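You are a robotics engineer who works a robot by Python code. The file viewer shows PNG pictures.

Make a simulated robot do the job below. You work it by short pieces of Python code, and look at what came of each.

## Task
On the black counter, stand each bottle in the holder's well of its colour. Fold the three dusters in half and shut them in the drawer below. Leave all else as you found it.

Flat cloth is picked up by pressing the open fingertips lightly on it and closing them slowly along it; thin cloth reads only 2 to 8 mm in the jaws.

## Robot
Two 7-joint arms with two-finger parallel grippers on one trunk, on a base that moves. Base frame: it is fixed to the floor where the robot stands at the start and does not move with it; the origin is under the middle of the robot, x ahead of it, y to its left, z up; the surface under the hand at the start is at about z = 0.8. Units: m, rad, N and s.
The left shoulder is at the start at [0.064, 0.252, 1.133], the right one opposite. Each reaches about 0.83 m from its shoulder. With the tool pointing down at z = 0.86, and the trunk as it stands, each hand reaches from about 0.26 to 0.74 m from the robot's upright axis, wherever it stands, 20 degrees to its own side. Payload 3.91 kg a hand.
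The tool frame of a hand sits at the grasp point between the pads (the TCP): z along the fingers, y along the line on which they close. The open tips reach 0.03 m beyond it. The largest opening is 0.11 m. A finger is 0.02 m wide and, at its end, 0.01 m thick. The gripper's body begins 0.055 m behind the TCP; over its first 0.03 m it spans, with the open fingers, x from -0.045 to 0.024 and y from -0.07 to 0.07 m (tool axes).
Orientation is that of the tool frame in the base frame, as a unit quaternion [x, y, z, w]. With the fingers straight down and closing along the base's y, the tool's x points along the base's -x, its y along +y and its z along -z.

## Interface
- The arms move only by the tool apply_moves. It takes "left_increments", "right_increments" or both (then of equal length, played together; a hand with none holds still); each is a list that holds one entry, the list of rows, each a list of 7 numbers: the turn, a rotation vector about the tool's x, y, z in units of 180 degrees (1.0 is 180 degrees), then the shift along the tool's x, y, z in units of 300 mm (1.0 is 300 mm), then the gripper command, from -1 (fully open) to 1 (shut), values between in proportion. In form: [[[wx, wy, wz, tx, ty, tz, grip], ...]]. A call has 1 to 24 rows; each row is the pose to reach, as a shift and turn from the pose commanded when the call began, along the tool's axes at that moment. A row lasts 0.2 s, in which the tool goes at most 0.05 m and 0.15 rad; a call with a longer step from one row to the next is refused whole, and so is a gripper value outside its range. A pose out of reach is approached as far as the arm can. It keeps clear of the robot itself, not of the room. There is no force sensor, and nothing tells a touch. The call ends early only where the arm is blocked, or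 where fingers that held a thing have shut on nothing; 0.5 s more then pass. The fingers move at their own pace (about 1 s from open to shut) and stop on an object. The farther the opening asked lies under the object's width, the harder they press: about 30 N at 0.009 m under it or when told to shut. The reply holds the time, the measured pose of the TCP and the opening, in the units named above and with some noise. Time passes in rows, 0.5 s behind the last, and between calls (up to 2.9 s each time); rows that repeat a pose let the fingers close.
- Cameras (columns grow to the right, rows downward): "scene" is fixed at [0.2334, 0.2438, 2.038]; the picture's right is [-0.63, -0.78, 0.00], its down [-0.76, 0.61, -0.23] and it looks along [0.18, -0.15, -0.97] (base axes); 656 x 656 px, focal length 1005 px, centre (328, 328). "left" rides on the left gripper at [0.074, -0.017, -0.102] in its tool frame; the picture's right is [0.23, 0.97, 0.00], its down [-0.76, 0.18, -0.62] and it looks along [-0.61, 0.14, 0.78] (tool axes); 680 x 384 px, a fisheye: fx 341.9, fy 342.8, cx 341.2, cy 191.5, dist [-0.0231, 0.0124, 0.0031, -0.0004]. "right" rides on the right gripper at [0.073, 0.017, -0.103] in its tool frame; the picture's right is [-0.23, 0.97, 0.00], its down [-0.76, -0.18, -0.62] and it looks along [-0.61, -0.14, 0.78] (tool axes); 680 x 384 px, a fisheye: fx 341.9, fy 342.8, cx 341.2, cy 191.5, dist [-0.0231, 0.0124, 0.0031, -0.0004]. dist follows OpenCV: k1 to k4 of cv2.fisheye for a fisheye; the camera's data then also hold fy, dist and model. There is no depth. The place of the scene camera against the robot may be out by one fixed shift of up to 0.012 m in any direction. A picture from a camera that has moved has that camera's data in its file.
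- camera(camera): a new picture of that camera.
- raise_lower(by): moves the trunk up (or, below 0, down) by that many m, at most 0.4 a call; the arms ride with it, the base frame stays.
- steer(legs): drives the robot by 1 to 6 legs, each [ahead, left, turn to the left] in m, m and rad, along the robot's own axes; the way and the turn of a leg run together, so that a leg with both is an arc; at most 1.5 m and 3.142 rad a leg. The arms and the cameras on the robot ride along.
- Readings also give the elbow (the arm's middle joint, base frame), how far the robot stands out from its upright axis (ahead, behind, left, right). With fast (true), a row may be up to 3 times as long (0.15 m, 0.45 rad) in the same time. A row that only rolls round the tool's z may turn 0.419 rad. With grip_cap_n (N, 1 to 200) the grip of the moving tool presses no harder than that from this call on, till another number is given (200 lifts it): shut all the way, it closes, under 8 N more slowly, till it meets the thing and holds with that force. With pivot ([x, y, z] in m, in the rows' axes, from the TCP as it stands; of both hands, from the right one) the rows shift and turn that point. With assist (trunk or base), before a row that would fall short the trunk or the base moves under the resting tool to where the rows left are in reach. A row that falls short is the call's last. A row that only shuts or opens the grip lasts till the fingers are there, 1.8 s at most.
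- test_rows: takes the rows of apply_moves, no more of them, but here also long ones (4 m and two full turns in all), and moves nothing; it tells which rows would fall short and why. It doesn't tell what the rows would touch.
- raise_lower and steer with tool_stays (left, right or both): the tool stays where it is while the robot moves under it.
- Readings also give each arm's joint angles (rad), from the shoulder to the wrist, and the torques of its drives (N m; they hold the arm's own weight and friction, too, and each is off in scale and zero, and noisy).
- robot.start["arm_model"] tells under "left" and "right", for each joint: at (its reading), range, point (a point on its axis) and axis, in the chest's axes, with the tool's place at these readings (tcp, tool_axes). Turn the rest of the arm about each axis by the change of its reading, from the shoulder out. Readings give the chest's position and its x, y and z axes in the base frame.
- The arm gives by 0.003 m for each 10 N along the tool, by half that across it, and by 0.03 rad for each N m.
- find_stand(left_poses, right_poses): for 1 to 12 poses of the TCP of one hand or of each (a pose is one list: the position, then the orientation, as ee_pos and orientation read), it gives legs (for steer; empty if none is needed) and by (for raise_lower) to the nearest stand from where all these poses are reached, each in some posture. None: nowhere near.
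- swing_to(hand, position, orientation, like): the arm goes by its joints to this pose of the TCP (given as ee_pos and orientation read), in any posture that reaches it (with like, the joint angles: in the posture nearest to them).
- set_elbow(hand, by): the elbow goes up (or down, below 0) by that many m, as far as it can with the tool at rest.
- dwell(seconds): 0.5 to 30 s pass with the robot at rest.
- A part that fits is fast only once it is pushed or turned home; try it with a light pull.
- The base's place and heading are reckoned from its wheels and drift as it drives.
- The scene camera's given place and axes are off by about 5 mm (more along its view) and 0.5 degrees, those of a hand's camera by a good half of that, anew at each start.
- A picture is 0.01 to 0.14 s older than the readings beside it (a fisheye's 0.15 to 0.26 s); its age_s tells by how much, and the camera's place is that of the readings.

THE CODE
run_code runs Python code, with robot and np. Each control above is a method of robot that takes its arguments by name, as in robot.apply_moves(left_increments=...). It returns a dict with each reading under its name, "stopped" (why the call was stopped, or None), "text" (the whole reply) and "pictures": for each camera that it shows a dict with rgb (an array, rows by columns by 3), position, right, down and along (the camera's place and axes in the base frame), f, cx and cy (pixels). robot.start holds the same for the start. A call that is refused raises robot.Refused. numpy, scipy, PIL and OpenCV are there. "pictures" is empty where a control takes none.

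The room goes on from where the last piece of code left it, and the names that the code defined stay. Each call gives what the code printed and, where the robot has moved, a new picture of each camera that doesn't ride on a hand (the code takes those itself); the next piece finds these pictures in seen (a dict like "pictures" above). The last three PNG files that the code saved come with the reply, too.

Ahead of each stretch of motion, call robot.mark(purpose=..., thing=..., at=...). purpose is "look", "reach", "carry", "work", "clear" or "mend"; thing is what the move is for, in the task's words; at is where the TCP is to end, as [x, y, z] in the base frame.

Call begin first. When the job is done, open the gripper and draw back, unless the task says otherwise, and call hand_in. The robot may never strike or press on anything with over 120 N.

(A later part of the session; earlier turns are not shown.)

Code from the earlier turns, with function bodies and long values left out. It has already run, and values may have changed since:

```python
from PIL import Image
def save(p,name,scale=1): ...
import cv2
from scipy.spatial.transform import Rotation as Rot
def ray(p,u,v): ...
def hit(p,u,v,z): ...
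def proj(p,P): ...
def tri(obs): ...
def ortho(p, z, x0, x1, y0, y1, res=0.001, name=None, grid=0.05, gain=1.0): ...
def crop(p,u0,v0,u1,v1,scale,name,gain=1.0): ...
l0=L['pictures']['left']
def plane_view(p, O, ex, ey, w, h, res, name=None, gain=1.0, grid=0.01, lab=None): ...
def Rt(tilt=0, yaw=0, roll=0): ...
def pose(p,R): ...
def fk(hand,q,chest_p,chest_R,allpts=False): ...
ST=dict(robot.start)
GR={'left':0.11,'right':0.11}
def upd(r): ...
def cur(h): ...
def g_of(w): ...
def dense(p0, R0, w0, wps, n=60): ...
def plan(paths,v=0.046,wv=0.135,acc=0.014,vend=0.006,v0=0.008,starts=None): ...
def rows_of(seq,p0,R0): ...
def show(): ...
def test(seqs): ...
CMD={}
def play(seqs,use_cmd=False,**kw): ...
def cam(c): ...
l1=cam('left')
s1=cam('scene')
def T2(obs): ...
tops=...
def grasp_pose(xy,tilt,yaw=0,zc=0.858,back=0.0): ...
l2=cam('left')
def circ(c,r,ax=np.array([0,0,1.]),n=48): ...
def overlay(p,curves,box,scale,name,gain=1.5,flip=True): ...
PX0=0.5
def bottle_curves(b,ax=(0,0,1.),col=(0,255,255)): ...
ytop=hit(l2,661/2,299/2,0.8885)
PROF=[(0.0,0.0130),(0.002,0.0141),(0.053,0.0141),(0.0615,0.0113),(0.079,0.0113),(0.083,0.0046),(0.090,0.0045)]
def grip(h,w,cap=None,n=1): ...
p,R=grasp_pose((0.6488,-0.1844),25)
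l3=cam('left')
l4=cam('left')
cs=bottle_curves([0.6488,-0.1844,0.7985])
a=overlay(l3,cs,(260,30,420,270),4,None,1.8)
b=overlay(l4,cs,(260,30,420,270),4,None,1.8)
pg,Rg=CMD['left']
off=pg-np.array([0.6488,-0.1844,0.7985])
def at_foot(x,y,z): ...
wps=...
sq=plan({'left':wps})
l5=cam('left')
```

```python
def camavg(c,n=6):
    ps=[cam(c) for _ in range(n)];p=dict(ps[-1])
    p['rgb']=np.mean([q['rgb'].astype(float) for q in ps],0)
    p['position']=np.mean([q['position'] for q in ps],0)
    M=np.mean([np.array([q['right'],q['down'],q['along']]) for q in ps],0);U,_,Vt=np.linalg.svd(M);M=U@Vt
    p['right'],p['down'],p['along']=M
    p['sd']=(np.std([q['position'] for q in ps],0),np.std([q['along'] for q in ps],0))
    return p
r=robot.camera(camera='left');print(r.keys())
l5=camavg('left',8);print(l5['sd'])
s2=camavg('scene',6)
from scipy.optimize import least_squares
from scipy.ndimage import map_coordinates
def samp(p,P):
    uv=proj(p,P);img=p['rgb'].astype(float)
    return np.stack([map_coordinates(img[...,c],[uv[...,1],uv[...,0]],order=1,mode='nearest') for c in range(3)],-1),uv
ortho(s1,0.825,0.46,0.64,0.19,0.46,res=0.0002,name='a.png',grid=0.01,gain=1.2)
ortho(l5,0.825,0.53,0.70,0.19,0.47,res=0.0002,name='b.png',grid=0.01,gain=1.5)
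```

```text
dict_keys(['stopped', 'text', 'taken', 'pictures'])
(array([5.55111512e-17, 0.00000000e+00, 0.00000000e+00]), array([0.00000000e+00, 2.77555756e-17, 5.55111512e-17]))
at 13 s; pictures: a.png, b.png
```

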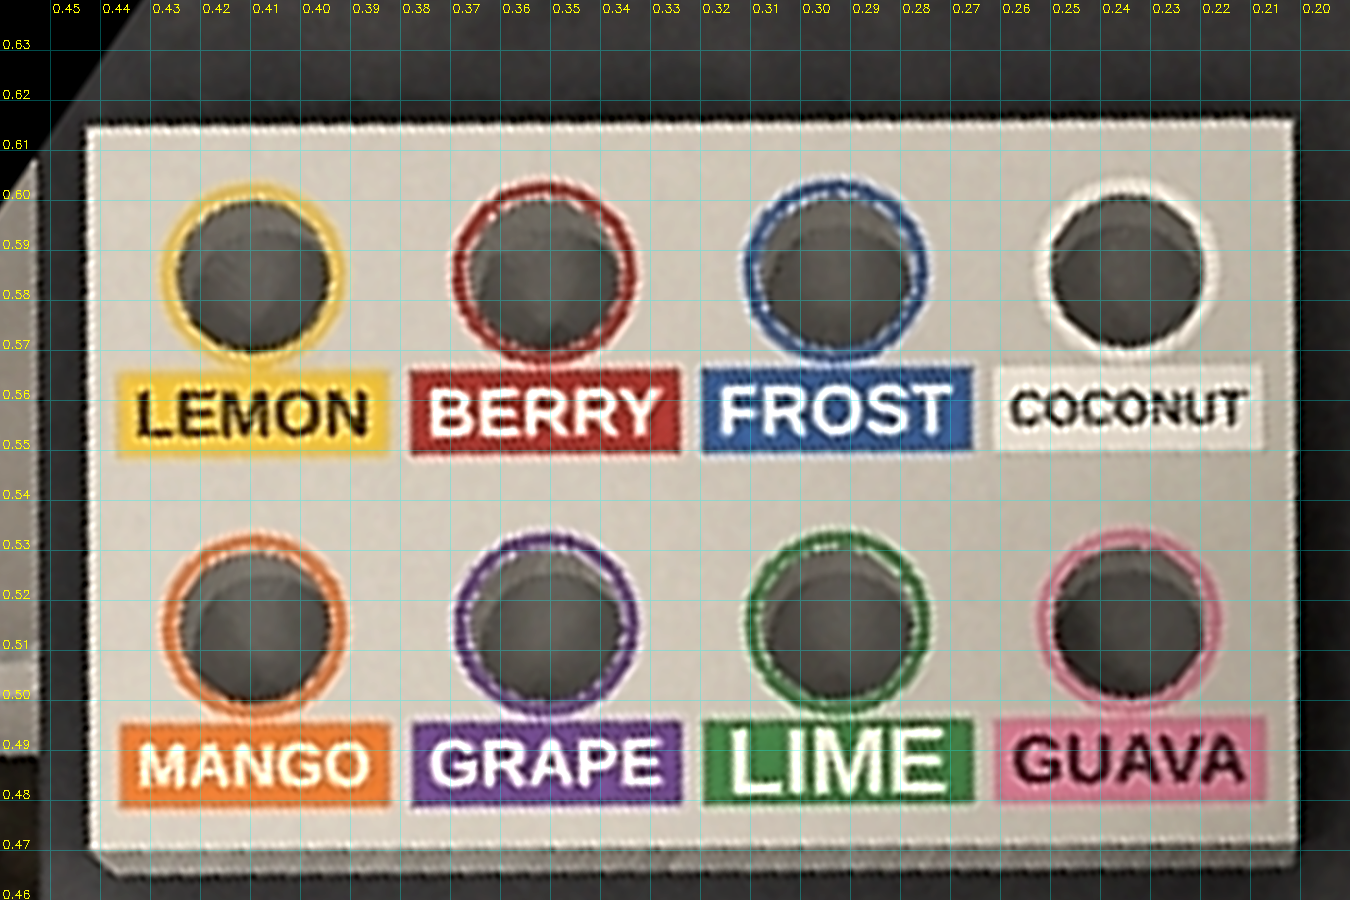

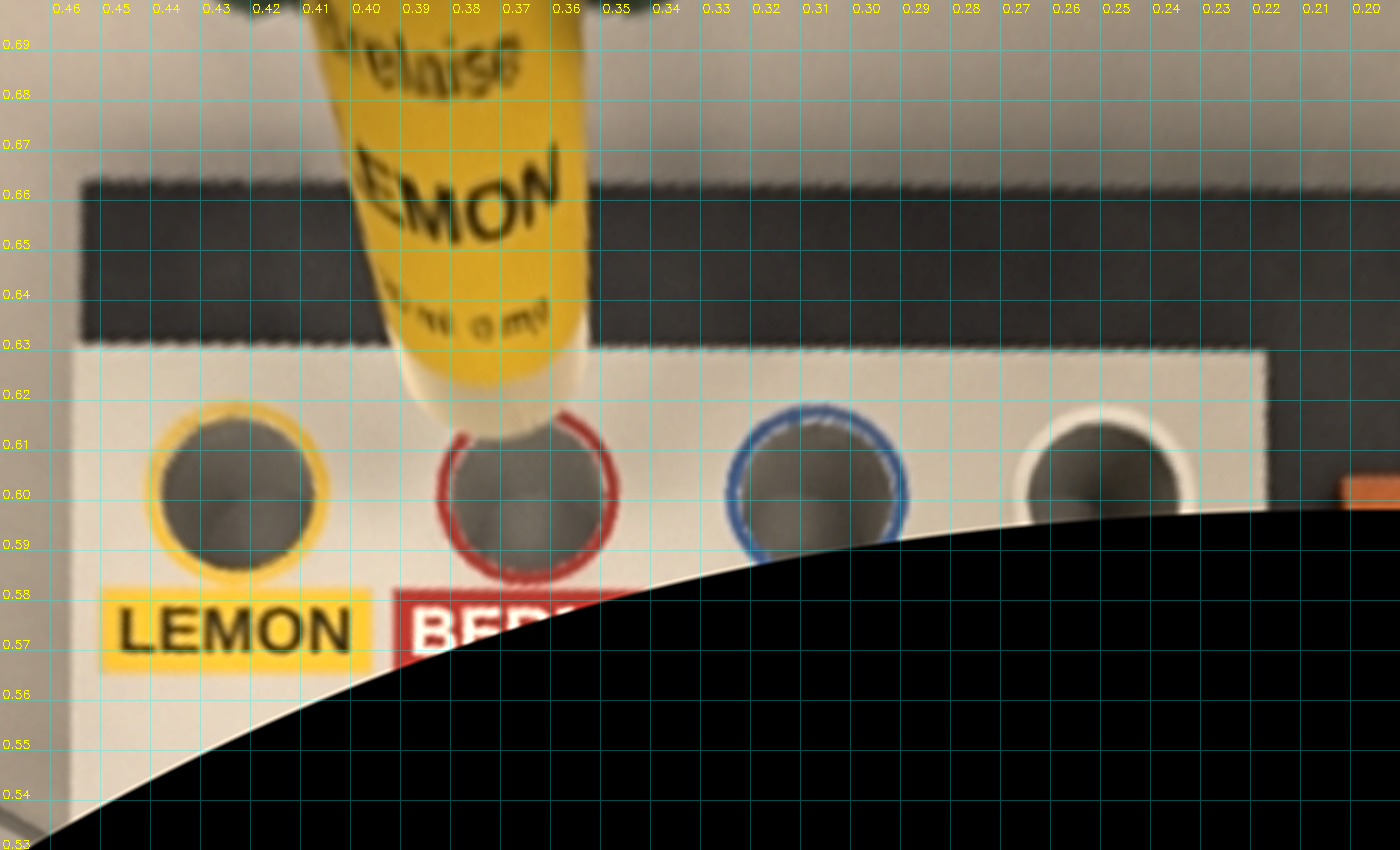

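```python
for n,p in dict(l2=l2,l3=l3,l4=l4,l5=l5).items(): print(n,p['position'],np.round(p['along'],4),np.round(p['right'],4))
def unwrap(p,b,r=0.014,ang=np.radians(np.linspace(125,235,111)),hs=np.linspace(0.002,0.06,146)):
    P=np.array(b)+np.stack([r*np.cos(ang)[None,:]+0*hs[:,None],r*np.sin(ang)[None,:]+0*hs[:,None],hs[:,None]+0*ang[None,:]],-1)
    return samp(p,P)[0][::-1]
def ncc(a,b):
    a=cv2.GaussianBlur(a,(0,0),1.2)-cv2.GaussianBlur(a,(0,0),8);b=cv2.GaussianBlur(b,(0,0),1.2)-cv2.GaussianBlur(b,(0,0),8)
    return (a*b).sum()/np.sqrt((a*a).sum()*(b*b).sum())
res=[]
for x in np.arange(0.638,0.655,0.0005):
    best=max((ncc(unwrap(l2,[x,y,0.80]),unwrap(l3,[x,y,0.80])),y) for y in np.arange(-0.187,-0.182,0.0005))
    res.append((round(x,4),round(best[0],3),round(best[1],4)))
print(res)
xb=max(res,key=lambda t:t[1])
Image.fromarray(np.clip(np.hstack([unwrap(l2,[xb[0],xb[2],0.8]),unwrap(l3,[xb[0],xb[2],0.8])])*1.6,0,255).astype(np.uint8)).resize((222*4,146*4)).save('a.png')
print('green corner',T2([(l2,1016,126),(l0,533,361)]))
o2=ortho(l2,0.8,0.60,0.70,-0.36,0.08,res=0.0003,grid=0.01,gain=1.8);o3=ortho(l3,0.8,0.60,0.70,-0.36,0.08,res=0.0003,grid=0.01,gain=1.8)
Image.fromarray(np.vstack([o2,o3])).save('b.png')
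```

```text
l2 [ 0.5071 -0.1998  0.9849] [ 0.8769  0.1429 -0.459 ] [-0.2084  0.9734 -0.095 ]
l3 [ 0.5332 -0.2019  0.9304] [ 0.8822  0.1429 -0.4487] [-0.2057  0.974  -0.0942]
l4 [ 0.5332 -0.2019  0.9304] [ 0.8825  0.143  -0.448 ] [-0.2058  0.974  -0.0943]
l5 [0.469  0.3443 1.0052] [ 0.8822  0.1506 -0.4462] [-0.2132  0.9726 -0.0931]
[(np.float64(0.638), np.float64(0.656), np.float64(-0.187)), (np.float64(0.6385), np.float64(0.695), np.float64(-0.1865)), (np.float64(0.639), np.float64(0.732), np.float64(-0.1865)), (np.float64(0.6395), np.float64(0.767), np.float64(-0.1865)), (np.float64(0.64), np.float64(0.798), np.float64(-0.1865)), (np.float64(0.6405), np.float64(0.825), np.float64(-0.1865)), (np.float64(0.641), np.float64(0.848), np.float64(-0.186)), (np.float64(0.6415), np.float64(0.869), np.float64(-0.186)), (np.float64(0.642), np.float64(0.882), np.float64(-0.186)), (np.float64(0.6425), np.float64(0.884), np.float64(-0.186)), (np.float64(0.643), np.float64(0.878), np.float64(-0.1855)), (np.float64(0.6435), np.float64(0.865), np.float64(-0.186)), (np.float64(0.644), np.float64(0.845), np.float64(-0.186)), (np.float64(0.6445), np.float64(0.818), np.float64(-0.186)), (np.float64(0.645), np.float64(0.785), np.float64(-0.186)), (np.float64(0.6455), np.float64(0.747), np.float64(-0.186)), (np.float64(0.646), np.float64(0.706), np.float64(-0.186)), (np.float64(0.6465), np.float64(0.661), np.float64(-0.186)), (np.float64(0.647), np.float64(0.613), np.float64(-0.186)), (np.float64(0.6475), np.float64(0.568), np.float64(-0.1845)), (np.float64(0.648), np.float64(0.521), np.float64(-0.187)), (np.float64(0.6485), np.float64(0.479), np.float64(-0.187)), (np.float64(0.649), np.float64(0.437), np.float64(-0.187)), (np.float64(0.6495), np.float64(0.398), np.float64(-0.187)), (np.float64(0.65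), np.float64(0.361), np.float64(-0.187)), (np.float64(0.6505), np.float64(0.328), np.float64(-0.187)), (np.float64(0.651), np.float64(0.298), np.float64(-0.187)), (np.float64(0.6515), np.float64(0.27), np.float64(-0.187)), (np.float64(0.652), np.float64(0.245), np.float64(-0.187)), (np.float64(0.6525), np.float64(0.221), np.float64(-0.187)), (np.float64(0.653), np.float64(0.198), np.float64(-0.187)), (np.float64(0.6535), np.float64(0.174), np.float64(-0.187)), (np.float64(0.654), np.float64(0.15), np.float64(-0.187)), (np.float64(0.6545), np.float64(0.126), np.float64(-0.187)), (np.float64(0.655), np.float64(0.103), np.float64(-0.187))]
green corner (array([ 0.6228, -0.0748,  0.8027]), array([0.0003, 0.0003]))
at 13 s; pictures: a.png, b.png
```

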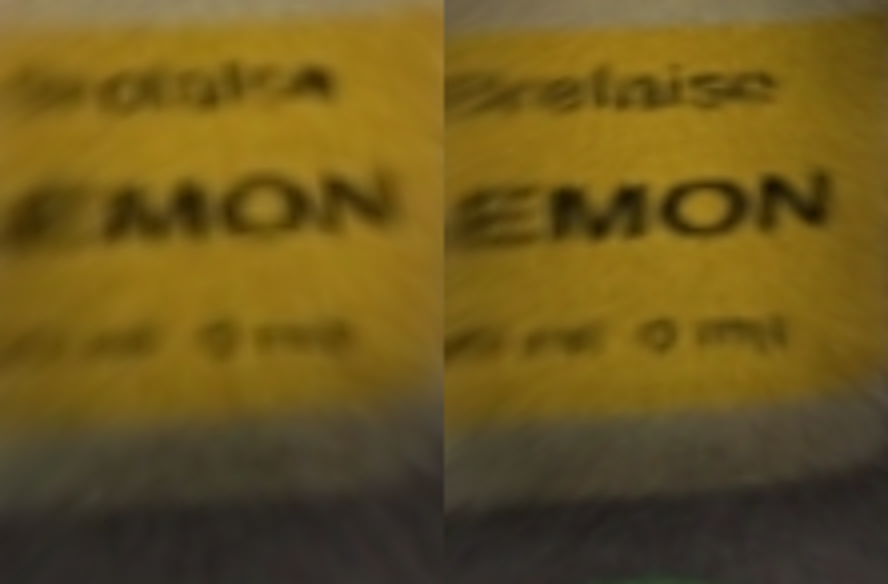

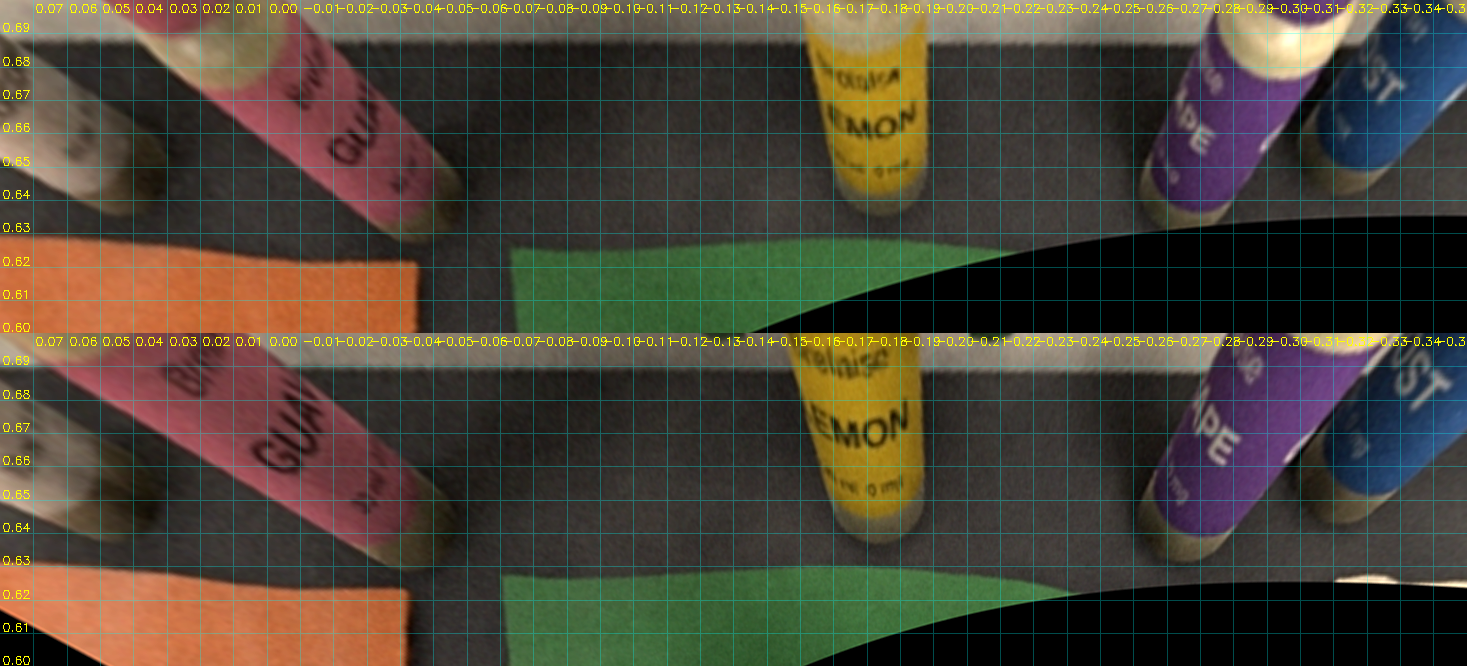

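```python
# scene: rectify at cap-top level, left camera: azimuth panorama
ims=[]
for n in('white','pink','yellow','purple','blue'):
    c=hit(s1,*tops[n],0.89).round(3)
    ims.append(ortho(s1,0.89,c[0]-0.015,c[0]+0.015,c[1]-0.015,c[1]+0.015,res=0.0001,grid=0.005,gain=1.3));print(n,c)
Image.fromarray(np.hstack(ims)).save('a.png')
def pano(p,az0,az1,t0,t1,k=20,gain=1.8,grid=True):
    az=np.radians(np.linspace(az0,az1,int(abs(az1-az0)*k)+1));t=np.linspace(t0,t1,int(abs(t1-t0)*k*57.3)+1)
    P=np.array(p['position'])+np.stack([np.cos(az)[None,:]+0*t[:,None],np.sin(az)[None,:]+0*t[:,None],t[:,None]+0*az[None,:]],-1)
    uv=proj(p,P).astype(np.float32)
    im=np.clip(cv2.remap(p['rgb'].astype(np.float32),uv[...,0],uv[...,1],cv2.INTER_CUBIC)*gain,0,255).astype(np.uint8)
    if grid:
        for a in range(int(np.ceil(az1/5)*5),int(az0)+1,5):
            c=int(round((az0-a)*k));c=min(c,im.shape[1]-1);im[:,c]=0.7*im[:,c]+0.3*np.array([0,255,255]);cv2.putText(im,str(a),(c+2,12),0,0.4,(255,255,0),1)
    return im
Image.fromarray(pano(l3,75,-55,-0.05,-1.25,k=11)).save('b.png')
```

```text
white [0.637 0.036 0.89 ]
pink [ 0.63  -0.053  0.89 ]
yellow [ 0.638 -0.194  0.89 ]
purple [ 0.633 -0.287  0.89 ]
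blue [ 0.646 -0.334  0.89 ]
at 13 s; pictures: a.png, b.png
```

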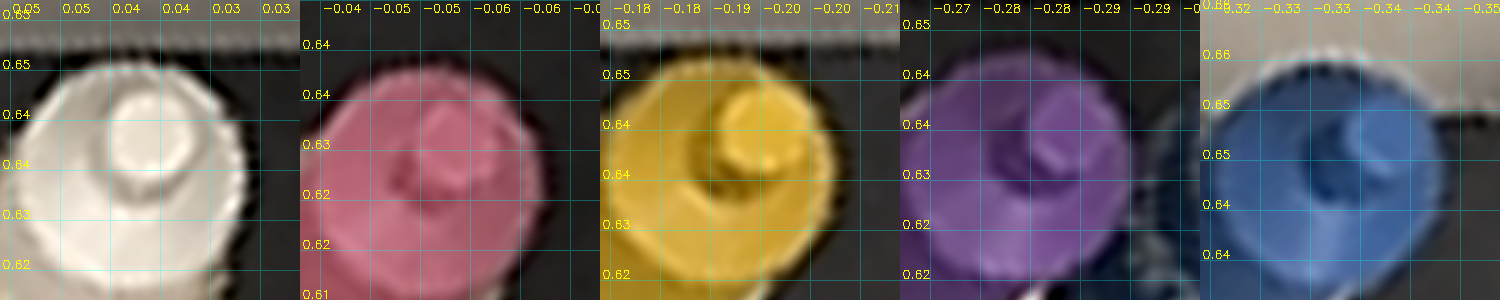

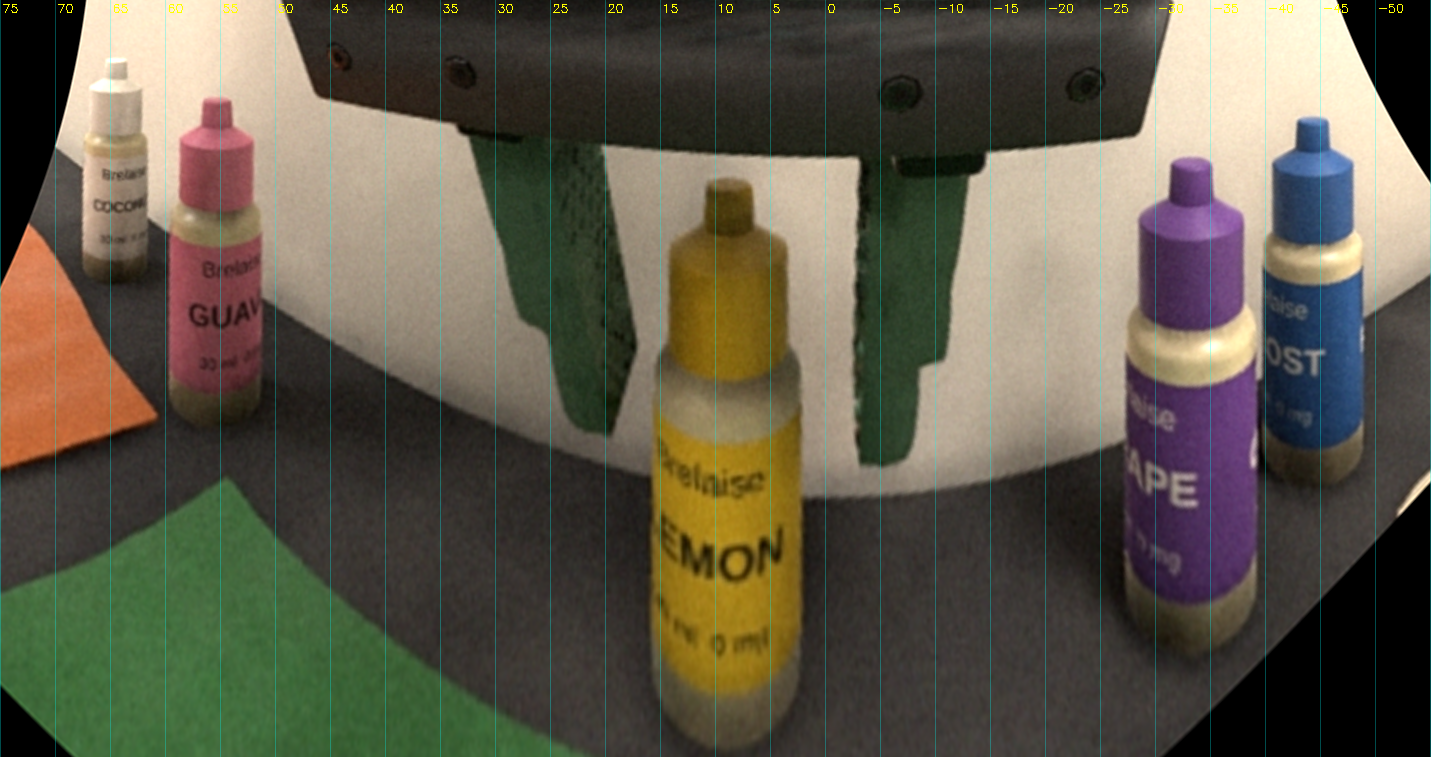

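```python
SB=dict(white=(0.6386,0.0359),pink=(0.6307,-0.0535),yellow=(0.6399,-0.1952),purple=(0.6352,-0.2892),blue=(0.6477,-0.3378))
azs=dict(white=64.45,pink=55.36,yellow=8.86,purple=-33.27,blue=-44.36)
def f(x): return [(np.arctan2(SB[n][1]-x[1],SB[n][0]-x[0])-np.radians(azs[n])-x[2])*np.hypot(SB[n][1]-x[1],SB[n][0]-x[0]) for n in SB]
o=least_squares(f,[0.52,-0.21,0]);print(o.x,np.round(o.fun,4))
for n,s in dict(yellow=0.1187,purple=0.1045,blue=0.0793,pink=0.0737).items():
    d=np.hypot(SB[n][1]-o.x[1],SB[n][0]-o.x[0]);print(n,d,d*s)
p0,R0=cur('left')
for yaw in(10,15,20,25):
    R=Rt(25,yaw);o_=Rot.from_euler('z',yaw,degrees=True).apply(off)
    sq=plan({'left':[(np.array([0.602,0.423,0.85])+o_,R,0,0.02),(np.array([0.602,0.423,0.80])+o_,R,0)]});print(yaw,test(sq))
```

```text
[ 0.52038962 -0.21449559  0.00457983] [ 0.0001 -0.0001  0.0001 -0.0001  0.    ]
yellow 0.12105804692412862 0.014369590169894067
purple 0.13697507744702003 0.014313895593213593
blue 0.17723405367363773 0.014054660456319472
pink 0.19516137051093152 0.014383393006655653
10 left hand would fall short: row 3, 4, 5 (row 3: joint 7 at its end (1 is at the shoulder); short by 0.016 m and 0.017 rad; another posture of the arm reaches the last pose; with assist the robot looks for a place from which the rows are in reach)
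15 every row is in reach
20 every row is in reach
25 every row is in reach
at 13 s; pictures: scene
```

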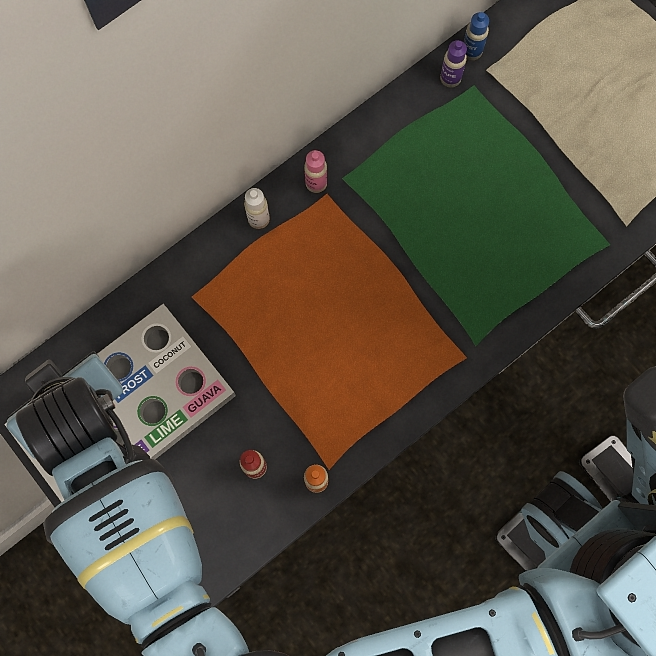

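```python
RL=0.01425;RC=0.0114
PROF=[(0.0,0.0130),(0.0108,RL),(0.0532,RL),(0.0618,RC),(0.082,RC),(0.0917,0.0043)]
def edge_find(p,uv,nrm,span=3.0):
    img=p['_sm'] if '_sm' in p else p.setdefault('_sm',cv2.GaussianBlur(p['rgb'].astype(np.float32),(0,0),0.6))
    s=np.arange(-span-1,span+1.01,0.25);Q=uv[:,None,:]+s[None,:,None]*nrm[:,None,:]
    tan=np.stack([-nrm[:,1],nrm[:,0]],-1)
    prof=0
    for o in(-1,0,1):
        Qo=Q+o*tan[:,None,:]
        prof=prof+np.stack([map_coordinates(img[...,c],[Qo[...,1],Qo[...,0]],order=1,mode='nearest') for c in range(3)],-1)/3
    g=np.linalg.norm(prof[:,6:]-prof[:,:-6],axis=-1);sm=s[3:-3]
    k=g.argmax(1);gm=g.max(1);out=np.zeros(len(uv))
    for i in range(len(uv)):
        a,b=max(k[i]-4,0),min(k[i]+5,len(sm));w=np.clip(g[i,a:b]-0.6*gm[i],0,None);out[i]=(w*sm[a:b]).sum()/max(w.sum(),1e-9)
    ok=(k>0)&(k<len(sm)-1)&(gm>5)&(uv[:,0]>5)&(uv[:,0]<674)&(uv[:,1]>4)&(uv[:,1]<379)
    return uv+out[:,None]*nrm,ok,gm
def bottle_pts(p,x):
    b=x[:3];ax=np.array([x[3],x[4],1.]);ax/=np.linalg.norm(ax)
    q=np.array(p['position'])-b;q-=ax*(q@ax);d=np.linalg.norm(q);e1=q/d;e2=np.cross(ax,e1)
    P=[];N=[]
    for r,hs in((RL,np.linspace(0.013,0.051,16)),(RC,np.linspace(0.066,0.080,7))):
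        c=r/d;s=np.sqrt(1-c*c)
        for sg in(1,-1):
            n=c*e1+sg*s*e2
            for h in hs: P.append(b+ax*h+r*n);N.append(ax)
    for r,h in((RL,0.0108),(RL,0.0532),(RC,0.0618)):
        for a in np.radians(np.linspace(-50,50,9)):
            P.append(b+ax*h+r*(np.cos(a)*e1+np.sin(a)*e2));N.append(-np.sin(a)*e1+np.cos(a)*e2)
    return np.array(P),np.array(N)
def fit_edges(p,fn,x0,prior,spans=(5,3,2,2),mask=None):
    x=np.array(x0,float);x0=x.copy();prior=np.array(prior)
    for sp in spans:
        P,T=fn(p,x);uv=proj(p,P);t=proj(p,P+1e-4*T)-uv;t/=np.linalg.norm(t,axis=1)[:,None];n=np.stack([-t[:,1],t[:,0]],-1)
        e,ok,gm=edge_find(p,uv,n,sp)
        if mask is not None: ok&=mask(uv)
        w=np.clip(gm/20,0.3,1)
        o=least_squares(lambda y:np.r_[(((proj(p,fn(p,y)[0])-e)*n).sum(1)*w)[ok],(y-x0)/prior*0.3],x,loss='cauchy',f_scale=0.4,x_scale=prior)
        x=o.x
    r=((proj(p,fn(p,x)[0])-e)*n).sum(1)[ok]
    return x,(int(ok.sum()),round(float(np.median(np.abs(r))),2))
def fit_bottle(p,foot,ax=(0,0),tilt_prior=0.004,pos_prior=0.01,spans=(5,3,2,2)):
    return fit_edges(p,bottle_pts,list(foot)+list(ax),[pos_prior]*3+[tilt_prior]*2,spans)
WELL=dict(yellow=(0,0),red=(0,1),blue=(0,2),white=(0,3),orange=(1,0),purple=(1,1),green=(1,2),pink=(1,3))
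def well_xy(H,n):
    i,j=WELL[n];c,s=np.cos(H[3]),np.sin(H[3]);dx,dy=-0.070*i,-0.058*j
    return np.array([H[0]+c*dx-s*dy,H[1]+s*dx+c*dy,H[2]])
FILLED=[]
def holder_pts(p,H):
    P=[];T=[];a=np.linspace(0,2*np.pi,36,endpoint=False)
    c,s=np.cos(H[3]),np.sin(H[3]);ex=np.array([c,s,0]);ey=np.array([-s,c,0])
    for n in WELL:
        w=well_xy(H,n)
        for t in a:
            if n=='white' or abs(t-np.pi)<0.5: r=0.0153
            else: r=0.0185
            if n in FILLED and r<0.016: continue
            P.append(w+r*np.array([np.cos(t),np.sin(t),0]));T.append([-np.sin(t),np.cos(t),0])
        if n!='white':
            for y in np.linspace(-0.024,0.024,7): P.append(w-0.036*ex+y*ey);T.append(ey)
            for x in np.linspace(-0.033,-0.022,3):
                for y in(-0.027,0.027): P.append(w+x*ex+y*ey);T.append(ex)
    w=well_xy(H,'yellow')
    for y in np.linspace(-0.2,0.03,30): P.append(w+0.0295*ex+y*ey);T.append(ey)
    return np.array(P),np.array(T,float)
def occl(p,feet):
    m=np.zeros((384,680),np.uint8)
    for b in feet:
        pts=np.vstack([proj(p,c) for c,_ in bottle_curves(b)]);cv2.fillConvexPoly(m,cv2.convexHull(pts.astype(np.int32)),1)
    m=cv2.dilate(m,np.ones((7,7),np.uint8))
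    return lambda uv: m[np.clip(uv[:,1].astype(int),0,383),np.clip(uv[:,0].astype(int),0,679)]==0
def fit_holder(p,H0,held=None,spans=(3,2,1.5,1.5)):
    feet=[well_xy(H0,n)-[0,0,0.022] for n in FILLED]+([held] if held is not None else [])
    return fit_edges(p,holder_pts,H0,[0.01,0.01,0.01,0.02],spans,occl(p,feet))
def holder_curves(H): return [(circ(well_xy(H,n),r),(0,255,0)) for n in WELL for r in(0.0155,0.0185)]
for n,p,f0 in(('l2',l2,[0.649,-0.1844,0.7975]),('l3',l3,[0.6525,-0.1833,0.7974]),('l4',l4,[0.6525,-0.1838,0.7974])):
    x,q=fit_bottle(p,f0);print(n,x.round(4),q)
def camR(p): return np.array([p['right'],p['down'],p['along']],float)
def carry_guess(pa,xa,pb):
    b=camR(pb).T@(camR(pa)@(xa[:3]-pa['position']))+pb['position'];ax=camR(pb).T@camR(pa)@np.array([xa[3],xa[4],1]);return b,ax[:2]/ax[2]
xb4=x
b,ax=carry_guess(l4,xb4,l5);xb5,q=fit_bottle(l5,b,ax);print('pred',b.round(4),ax.round(4),'fit',xb5.round(4),q)
H,q=fit_holder(l5,[0.602,0.423,0.8242,-0.005],xb5[:3]);print('holder',H.round(4),q)
overlay(l5,holder_curves(H)+bottle_curves(xb5[:3],[xb5[3],xb5[4],1]),(130,0,520,260),3.5,'a.png',1.6)
```

```text
l2 [ 0.6522 -0.1838  0.7946  0.0049 -0.0044] (73, 0.15)
l3 [ 0.6524 -0.1829  0.7968  0.0043 -0.0052] (73, 0.22)
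l4 [ 0.6523 -0.183   0.7965  0.0037 -0.0269] (71, 0.22)
pred [0.5882 0.3643 0.8716] [ 0.0022 -0.0285] fit [ 0.5886  0.3645  0.871   0.0047 -0.0282] (70, 0.21)
holder [ 0.6018  0.4228  0.8246 -0.0058] (143, 0.18)
at 13 s; pictures: a.png
```

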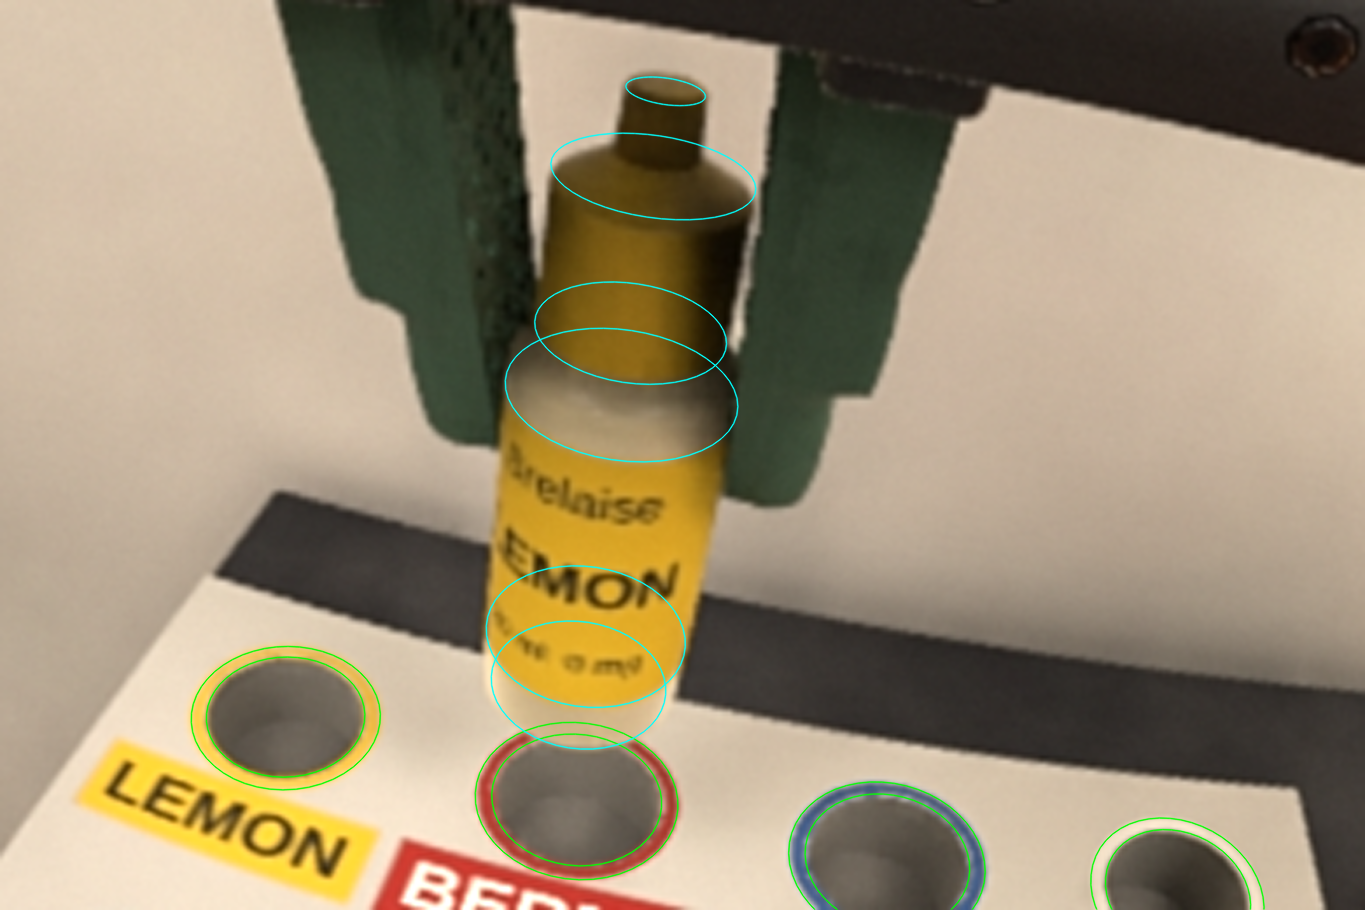

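```python
def go(paths,use_cmd=False,kw={},**pk):
    st={h:CMD[h] for h in paths} if use_cmd and all(h in CMD for h in paths) else None
    sq=plan(paths,starts=st,**pk);t=test(sq)
    if 'every row is in reach' not in t:
        print('NOT RUN:',t);raise RuntimeError('reach')
    return play(sq,use_cmd=st is not None,**kw)
VERT=np.array([0.003,-0.003,1.0]);VERT/=np.linalg.norm(VERT)
def inhand(xb):
    p,R=cur('left');ax=np.array([xb[3],xb[4],1]);ax/=np.linalg.norm(ax)
    return R.inv().apply(xb[:3]-p),R.inv().apply(ax)
def place_pose(ih,foot,Rn):
    a=Rn.apply(ih[1]);R=Rot.from_rotvec(np.cross(a,VERT))*Rn
    return np.array(foot)-R.apply(ih[0]),R
ih=inhand(xb5);print(ih)
w=well_xy(H,'yellow')
p1,R1=place_pose(ih,w+[0,0,0.035],Rt(25,20));p2,R2=place_pose(ih,w+[0,0,0.007],Rt(25,20))
r=go({'left':[(p1,R1,0,0.02),(p2,R2,0)]},vend=0.003);show()
l6=cam('left')
b,ax=carry_guess(l5,xb5,l6);xb6,q=fit_bottle(l6,b,ax);print('pred',b.round(4),ax.round(4),'fit',xb6.round(4),q)
H6,q=fit_holder(l6,H,xb6[:3],spans=(7,4,2,1.5,1.5));print('holder',H6.round(4),q,'well-foot',(well_xy(H6,'yellow')-xb6[:3]).round(4))
overlay(l6,holder_curves(H6)+bottle_curves(xb6[:3],[xb6[3],xb6[4],1]),(80,0,470,260),3.5,'a.png',1.6)
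```

```text
(array([0.0235057 , 0.00189032, 0.07030174]), array([-0.43292717, -0.02568501, -0.9010629 ]))
left [0.5937 0.4191 0.9046] z [ 0.41   0.134 -0.902] y [-0.342  0.94  -0.015] w 0.0268 q [2.075, 1.187, -1.81, 1.162, -1.621, 0.958, -2.768] elb [0.215, 0.3532, 1.1302]
right [ 0.3093 -0.5864  0.9651] z [-0.004  0.    -1.   ] y [ 0.004  1.    -0.   ] w 0.11 q [-0.009, 1.456, 0.621, 2.423, 1.607, -1.74, 0.799] elb [0.0769, -0.7819, 1.1029]
t 14.2 base [-0.0035, -0.1957, -0.0] chest [0.0459, -0.197, 1.1421] stopped None
pred [0.6019 0.4231 0.8311] [ 0.0057 -0.0078] fit [ 0.6022  0.423   0.8309  0.0055 -0.0056] (70, 0.2)
holder [ 0.6005  0.4239  0.823  -0.0081] (63, 0.23) well-foot [-0.0017  0.0009 -0.0078]
at 14 s; pictures: scene, a.png
```

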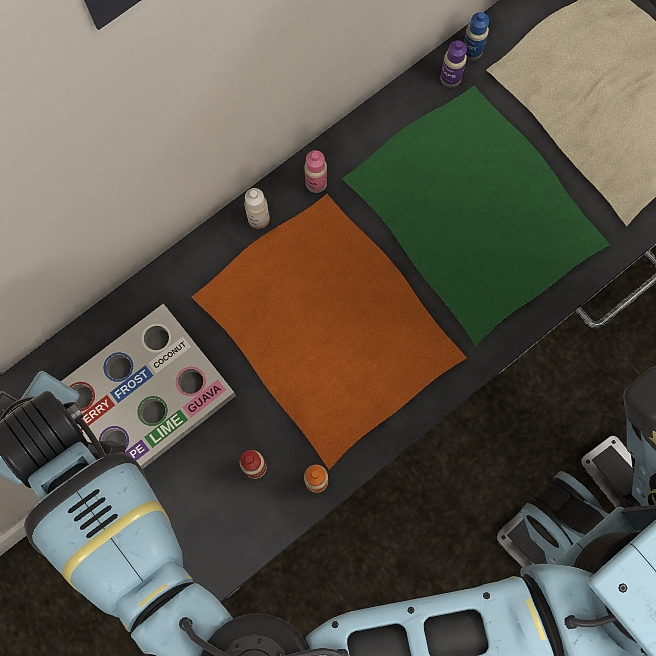

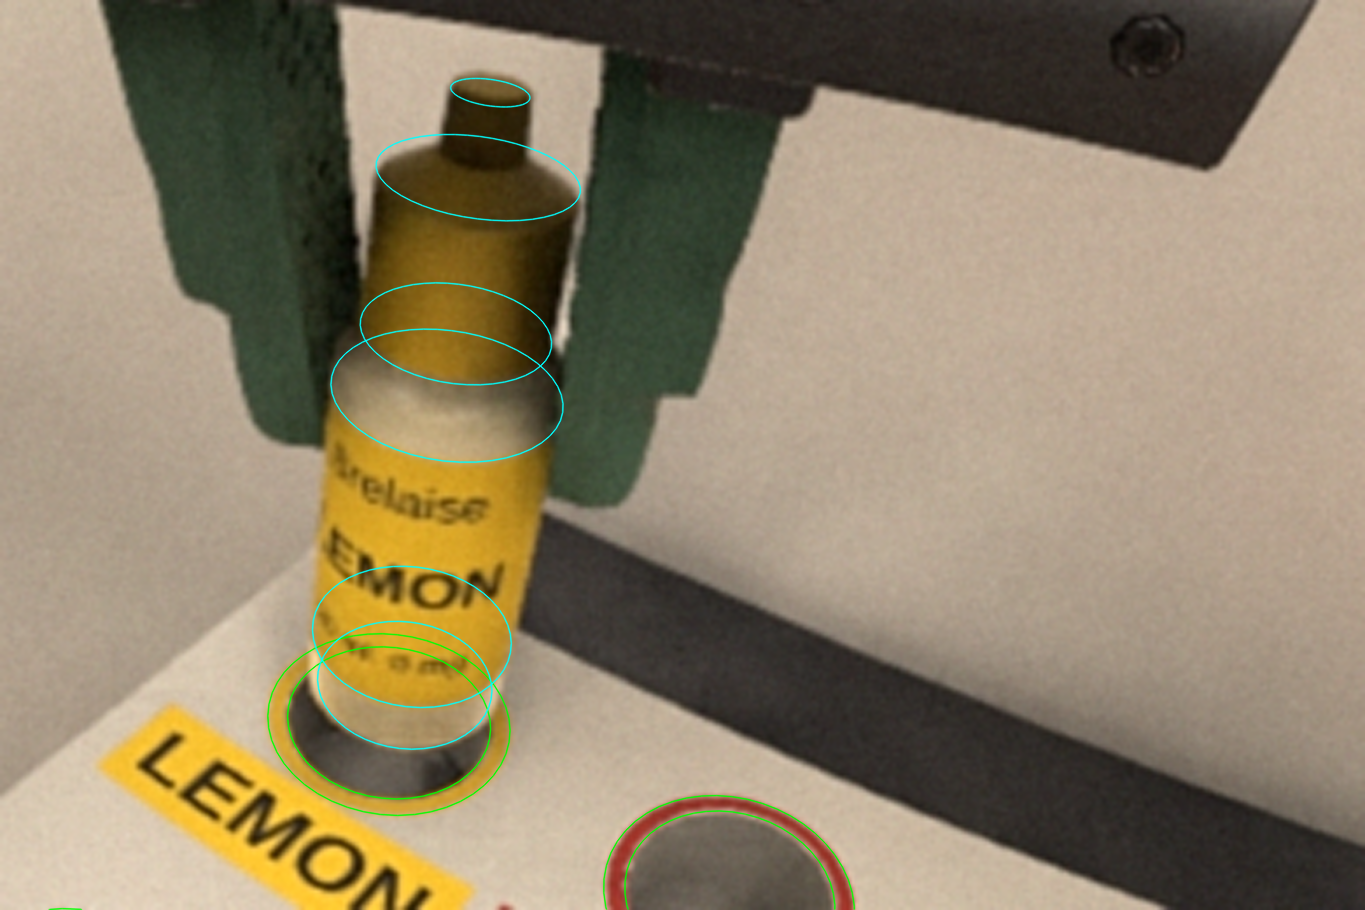

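```python
def insert(d,depth=0.021):
    p,R=CMD['left'];dz=-d[2]
    seq=[(p+[d[0]*0.8,d[1]*0.8,-0.25*dz],R,0),(p+[d[0],d[1],-0.65*dz],R,0),(p+[d[0],d[1],-dz-0.002],R,0),(p+[d[0],d[1],-dz-0.010],R,0),(p+[d[0],d[1],-dz-depth+0.004],R,0),(p+[d[0],d[1],-dz-depth],R,0)]
    return play({'left':seq},use_cmd=True)
d=well_xy(H6,'yellow')-xb6[:3]
r=insert(d);show();print(CMD['left'][0].round(4),ST['left_joint torques'])
l7=cam('left')
b,ax=carry_guess(l6,xb6,l7);xb7,q=fit_bottle(l7,b,ax);print('pred',b.round(4),ax.round(4),'fit',xb7.round(4),q)
H7,q=fit_holder(l7,H6,xb7[:3],spans=(5,3,2,1.5,1.5));print('holder',H7.round(4),q,'well-foot',(well_xy(H7,'yellow')-xb7[:3]).round(4))
overlay(l7,holder_curves(H7)+bottle_curves(xb7[:3],[xb7[3],xb7[4],1])[2:],(80,0,470,260),3.5,'a.png',1.6)
```

```text
left [0.5922 0.4198 0.8773] z [ 0.412  0.136 -0.901] y [-0.341  0.94  -0.013] w 0.0268 q [2.016, 1.176, -1.813, 1.147, -1.618, 0.895, -2.766] elb [0.217, 0.351, 1.1211]
right [ 0.3092 -0.5865  0.9651] z [-0.004  0.    -1.   ] y [ 0.002  1.    -0.   ] w 0.11 q [-0.009, 1.456, 0.621, 2.423, 1.607, -1.74, 0.799] elb [0.0769, -0.7819, 1.1029]
t 15.8 base [-0.0035, -0.1957, -0.0] chest [0.0457, -0.1971, 1.1421] stopped None
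[0.5916 0.4204 0.8764] [11.91, -0.06, 7.5, -1.58, 0.04, -0.52, 0.08]
pred [0.6009 0.4235 0.8034] [ 0.0043 -0.0066] fit [ 0.6011  0.4237  0.8034  0.0035 -0.0085] (59, 0.3)
holder [ 0.6007  0.4233  0.824  -0.0088] (120, 0.22) well-foot [-0.0004 -0.0005  0.0206]
at 16 s; pictures: scene, a.png
```

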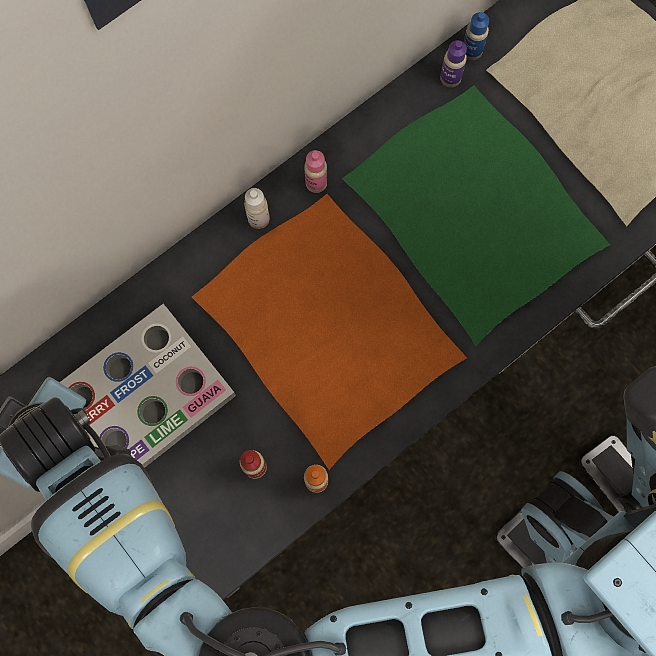

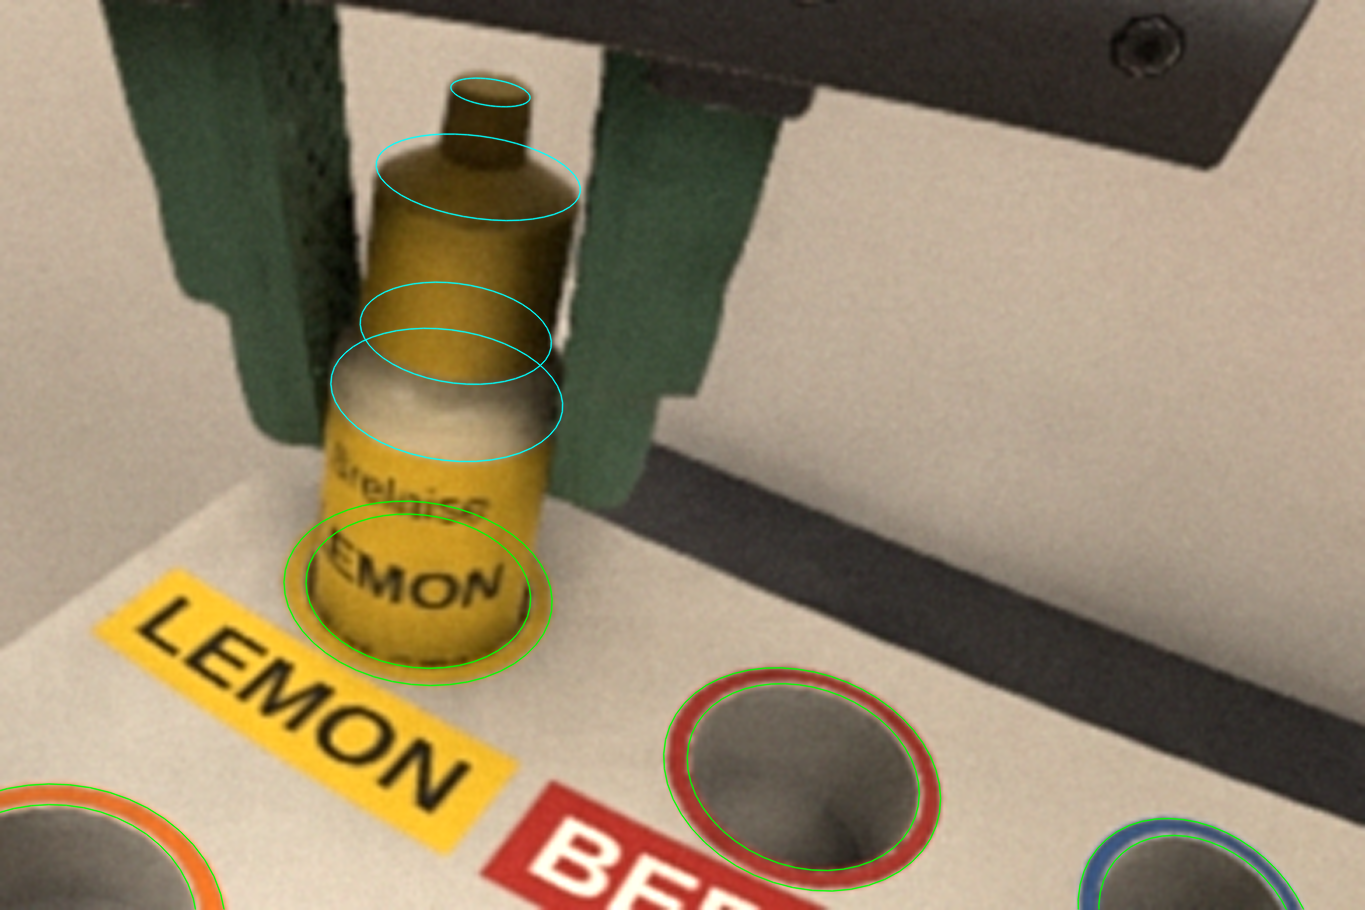

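```python
robot.mark(purpose='clear',thing='yellow bottle',at=list(CMD['left'][0]-0.06*CMD['left'][1].as_matrix()[:,2]))
r=grip('left',0.044);show()
l8=cam('left');xb8,q=fit_bottle(l8,xb7[:3],xb7[3:]);print(xb8.round(4),q,(xb8-xb7).round(4))
FILLED.append('yellow');H=H7.copy()
def chain(poses,h='left'):
    t=robot.test_rows(**{h+'_increments':[rows_of([(p,R,0.04) for p,R in poses],*cur(h))]})['text'];return t
p,R=CMD['left'];back=(p-0.06*R.as_matrix()[:,2],R)
for n,xy in(('red',(0.402,0.246)),('orange',(0.340,0.199))):
  w=well_xy(H,n)
  for tilt,y1,y2 in((25,20,20),(25,30,15),(15,20,15),(10,20,20),(15,35,25)):
    print(n,tilt,y1,y2,chain([back,grasp_pose(xy,tilt,y1,back=0.06),grasp_pose(xy,tilt,y1),grasp_pose(xy,tilt,y1,0.91),grasp_pose(w,tilt,y2,0.91),grasp_pose(w,tilt,y2,0.862)])[:150])
```

```text
left [0.592  0.4196 0.8762] z [ 0.412  0.136 -0.901] y [-0.341  0.94  -0.013] w 0.0436 q [2.014, 1.176, -1.813, 1.147, -1.62, 0.892, -2.765] elb [0.217, 0.351, 1.1211]
right [ 0.3093 -0.5864  0.9651] z [-0.004 -0.002 -1.   ] y [ 0.002  1.    -0.002] w 0.11 q [-0.009, 1.456, 0.621, 2.423, 1.607, -1.74, 0.799] elb [0.0769, -0.7819, 1.1029]
t 16.4 base [-0.0035, -0.1957, -0.0] chest [0.0459, -0.197, 1.1421] stopped None
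[ 0.6001  0.4233  0.8039  0.0083 -0.0078] (57, 0.22) [-0.0009 -0.0005  0.0005  0.0047  0.0006]
red 25 20 20 every row is in reach
red 25 30 15 every row is in reach
red 15 20 15 every row is in reach
red 10 20 20 every row is in reach
red 15 35 25 every row is in reach
orange 25 20 20 left hand would fall short: row 2, 3, 4 (row 2: joint 4 at its end (1 is at the shoulder); short by 0.051 m and 0.0 rad; another posture of the arm re
orange 25 30 15 left hand would fall short: row 2, 3, 4 (row 2: joint 4 at its end (1 is at the shoulder); short by 0.054 m and 0.017 rad; another posture of the arm 
orange 15 20 15 left hand would fall short: row 2 (row 2: joint 4 at its end (1 is at the shoulder); short by 0.011 m and 0.0 rad; another posture of the arm reaches 
orange 10 20 20 every row is in reach
orange 15 35 25 left hand would fall short: row 2 (row 2: joint 4 at its end (1 is at the shoulder); short by 0.012 m and 0.0 rad; another posture of the arm reaches
at 16 s; pictures: scene
```

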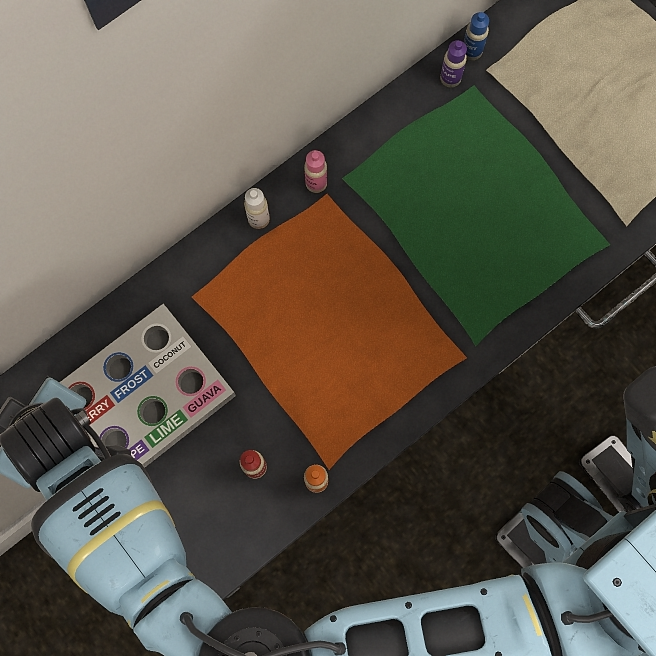

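```python
NAME=dict(yellow='yellow LEMON bottle',red='red BERRY bottle',blue='blue FROST bottle',white='white COCONUT bottle',orange='orange MANGO bottle',purple='purple GRAPE bottle',green='green LIME bottle',pink='pink GUAVA bottle')
def coarse_bottle(p,foot,rng=0.012):
    best=None
    for dx in np.arange(-rng,rng+1e-4,0.004):
        for dy in np.arange(-rng,rng+1e-4,0.002):
            x=np.r_[np.array(foot)+[dx,dy,0],VERT[:2]];P,T=bottle_pts(p,x);uv=proj(p,P);t=proj(p,P+1e-4*T)-uv;t/=np.linalg.norm(t,axis=1)[:,None];n=np.stack([-t[:,1],t[:,0]],-1)
            img=p.setdefault('_sm2',None)
            if img is None: img=p['_sm2']=cv2.GaussianBlur(p['rgb'].astype(np.float32),(0,0),1.5)
            f=lambda Q:np.stack([map_coordinates(img[...,c],[Q[:,1],Q[:,0]],order=1,mode='nearest') for c in range(3)],-1)
            s=np.sqrt(np.linalg.norm(f(uv+2*n)-f(uv-2*n),axis=1)).sum()
            if best is None or s>best[0]: best=(s,x)
    return best[1]
def view_bottle(p,xb,H=None,name='a.png',sc=3.5):
    c=proj(p,xb[:3]+[0,0,0.035]);u0=int(np.clip(c[0]-150,0,380));v0=int(np.clip(c[1]-110,0,150))
    return overlay(p,(holder_curves(H) if H is not None else [])+bottle_curves(xb[:3],[xb[3],xb[4],1]),(u0,v0,u0+300,v0+234),sc,name,1.6)
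def approach(n,xy,tilt,yaw,via=(),w=0.046,leave=0.06):
    global pic,xb
    p,R=CMD['left'];wps=[]
    if leave: wps.append((p-leave*R.as_matrix()[:,2],R,GR['left'],0.03))
    wps+=list(via)+[grasp_pose(xy,tilt,yaw,back=0.06)+(w,)]
    robot.mark(purpose='reach',thing=NAME[n],at=[float(v) for v in grasp_pose(xy,tilt,yaw)[0]])
    go({'left':wps},use_cmd=True,vend=0.003)
    pic=cam('left');x=coarse_bottle(pic,[xy[0],xy[1],0.797]);xb,q=fit_bottle(pic,x[:3],x[3:],tilt_prior=0.002,spans=(4,3,2,2))
    print(n,'coarse',x[:3].round(4),'fit',xb.round(4),q);view_bottle(pic,xb)
approach('red',(0.402,0.246),15,20,via=[(np.array([0.47,0.32,0.945]),Rt(20,20),0.046,0.06)]);show()
```

```text
red coarse [0.406 0.252 0.797] fit [ 0.4037  0.2518  0.7966  0.0043 -0.0028] (68, 0.25)
left [0.3846 0.2394 0.9273] z [ 0.242  0.089 -0.966] y [-0.34   0.941  0.001] w 0.0436 q [2.1, 1.611, -1.703, 2.279, -1.848, 1.381, -2.098] elb [0.079, 0.389, 1.13]
right [ 0.3094 -0.5864  0.9651] z [-0.004 -0.002 -1.   ] y [ 0.002  1.    -0.002] w 0.11 q [-0.009, 1.457, 0.621, 2.423, 1.607, -1.74, 0.799] elb [0.0769, -0.7819, 1.1029]
t 18.9 base [-0.0035, -0.1957, -0.0] chest [0.0459, -0.197, 1.1421] stopped None
at 19 s; pictures: scene, a.png
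```

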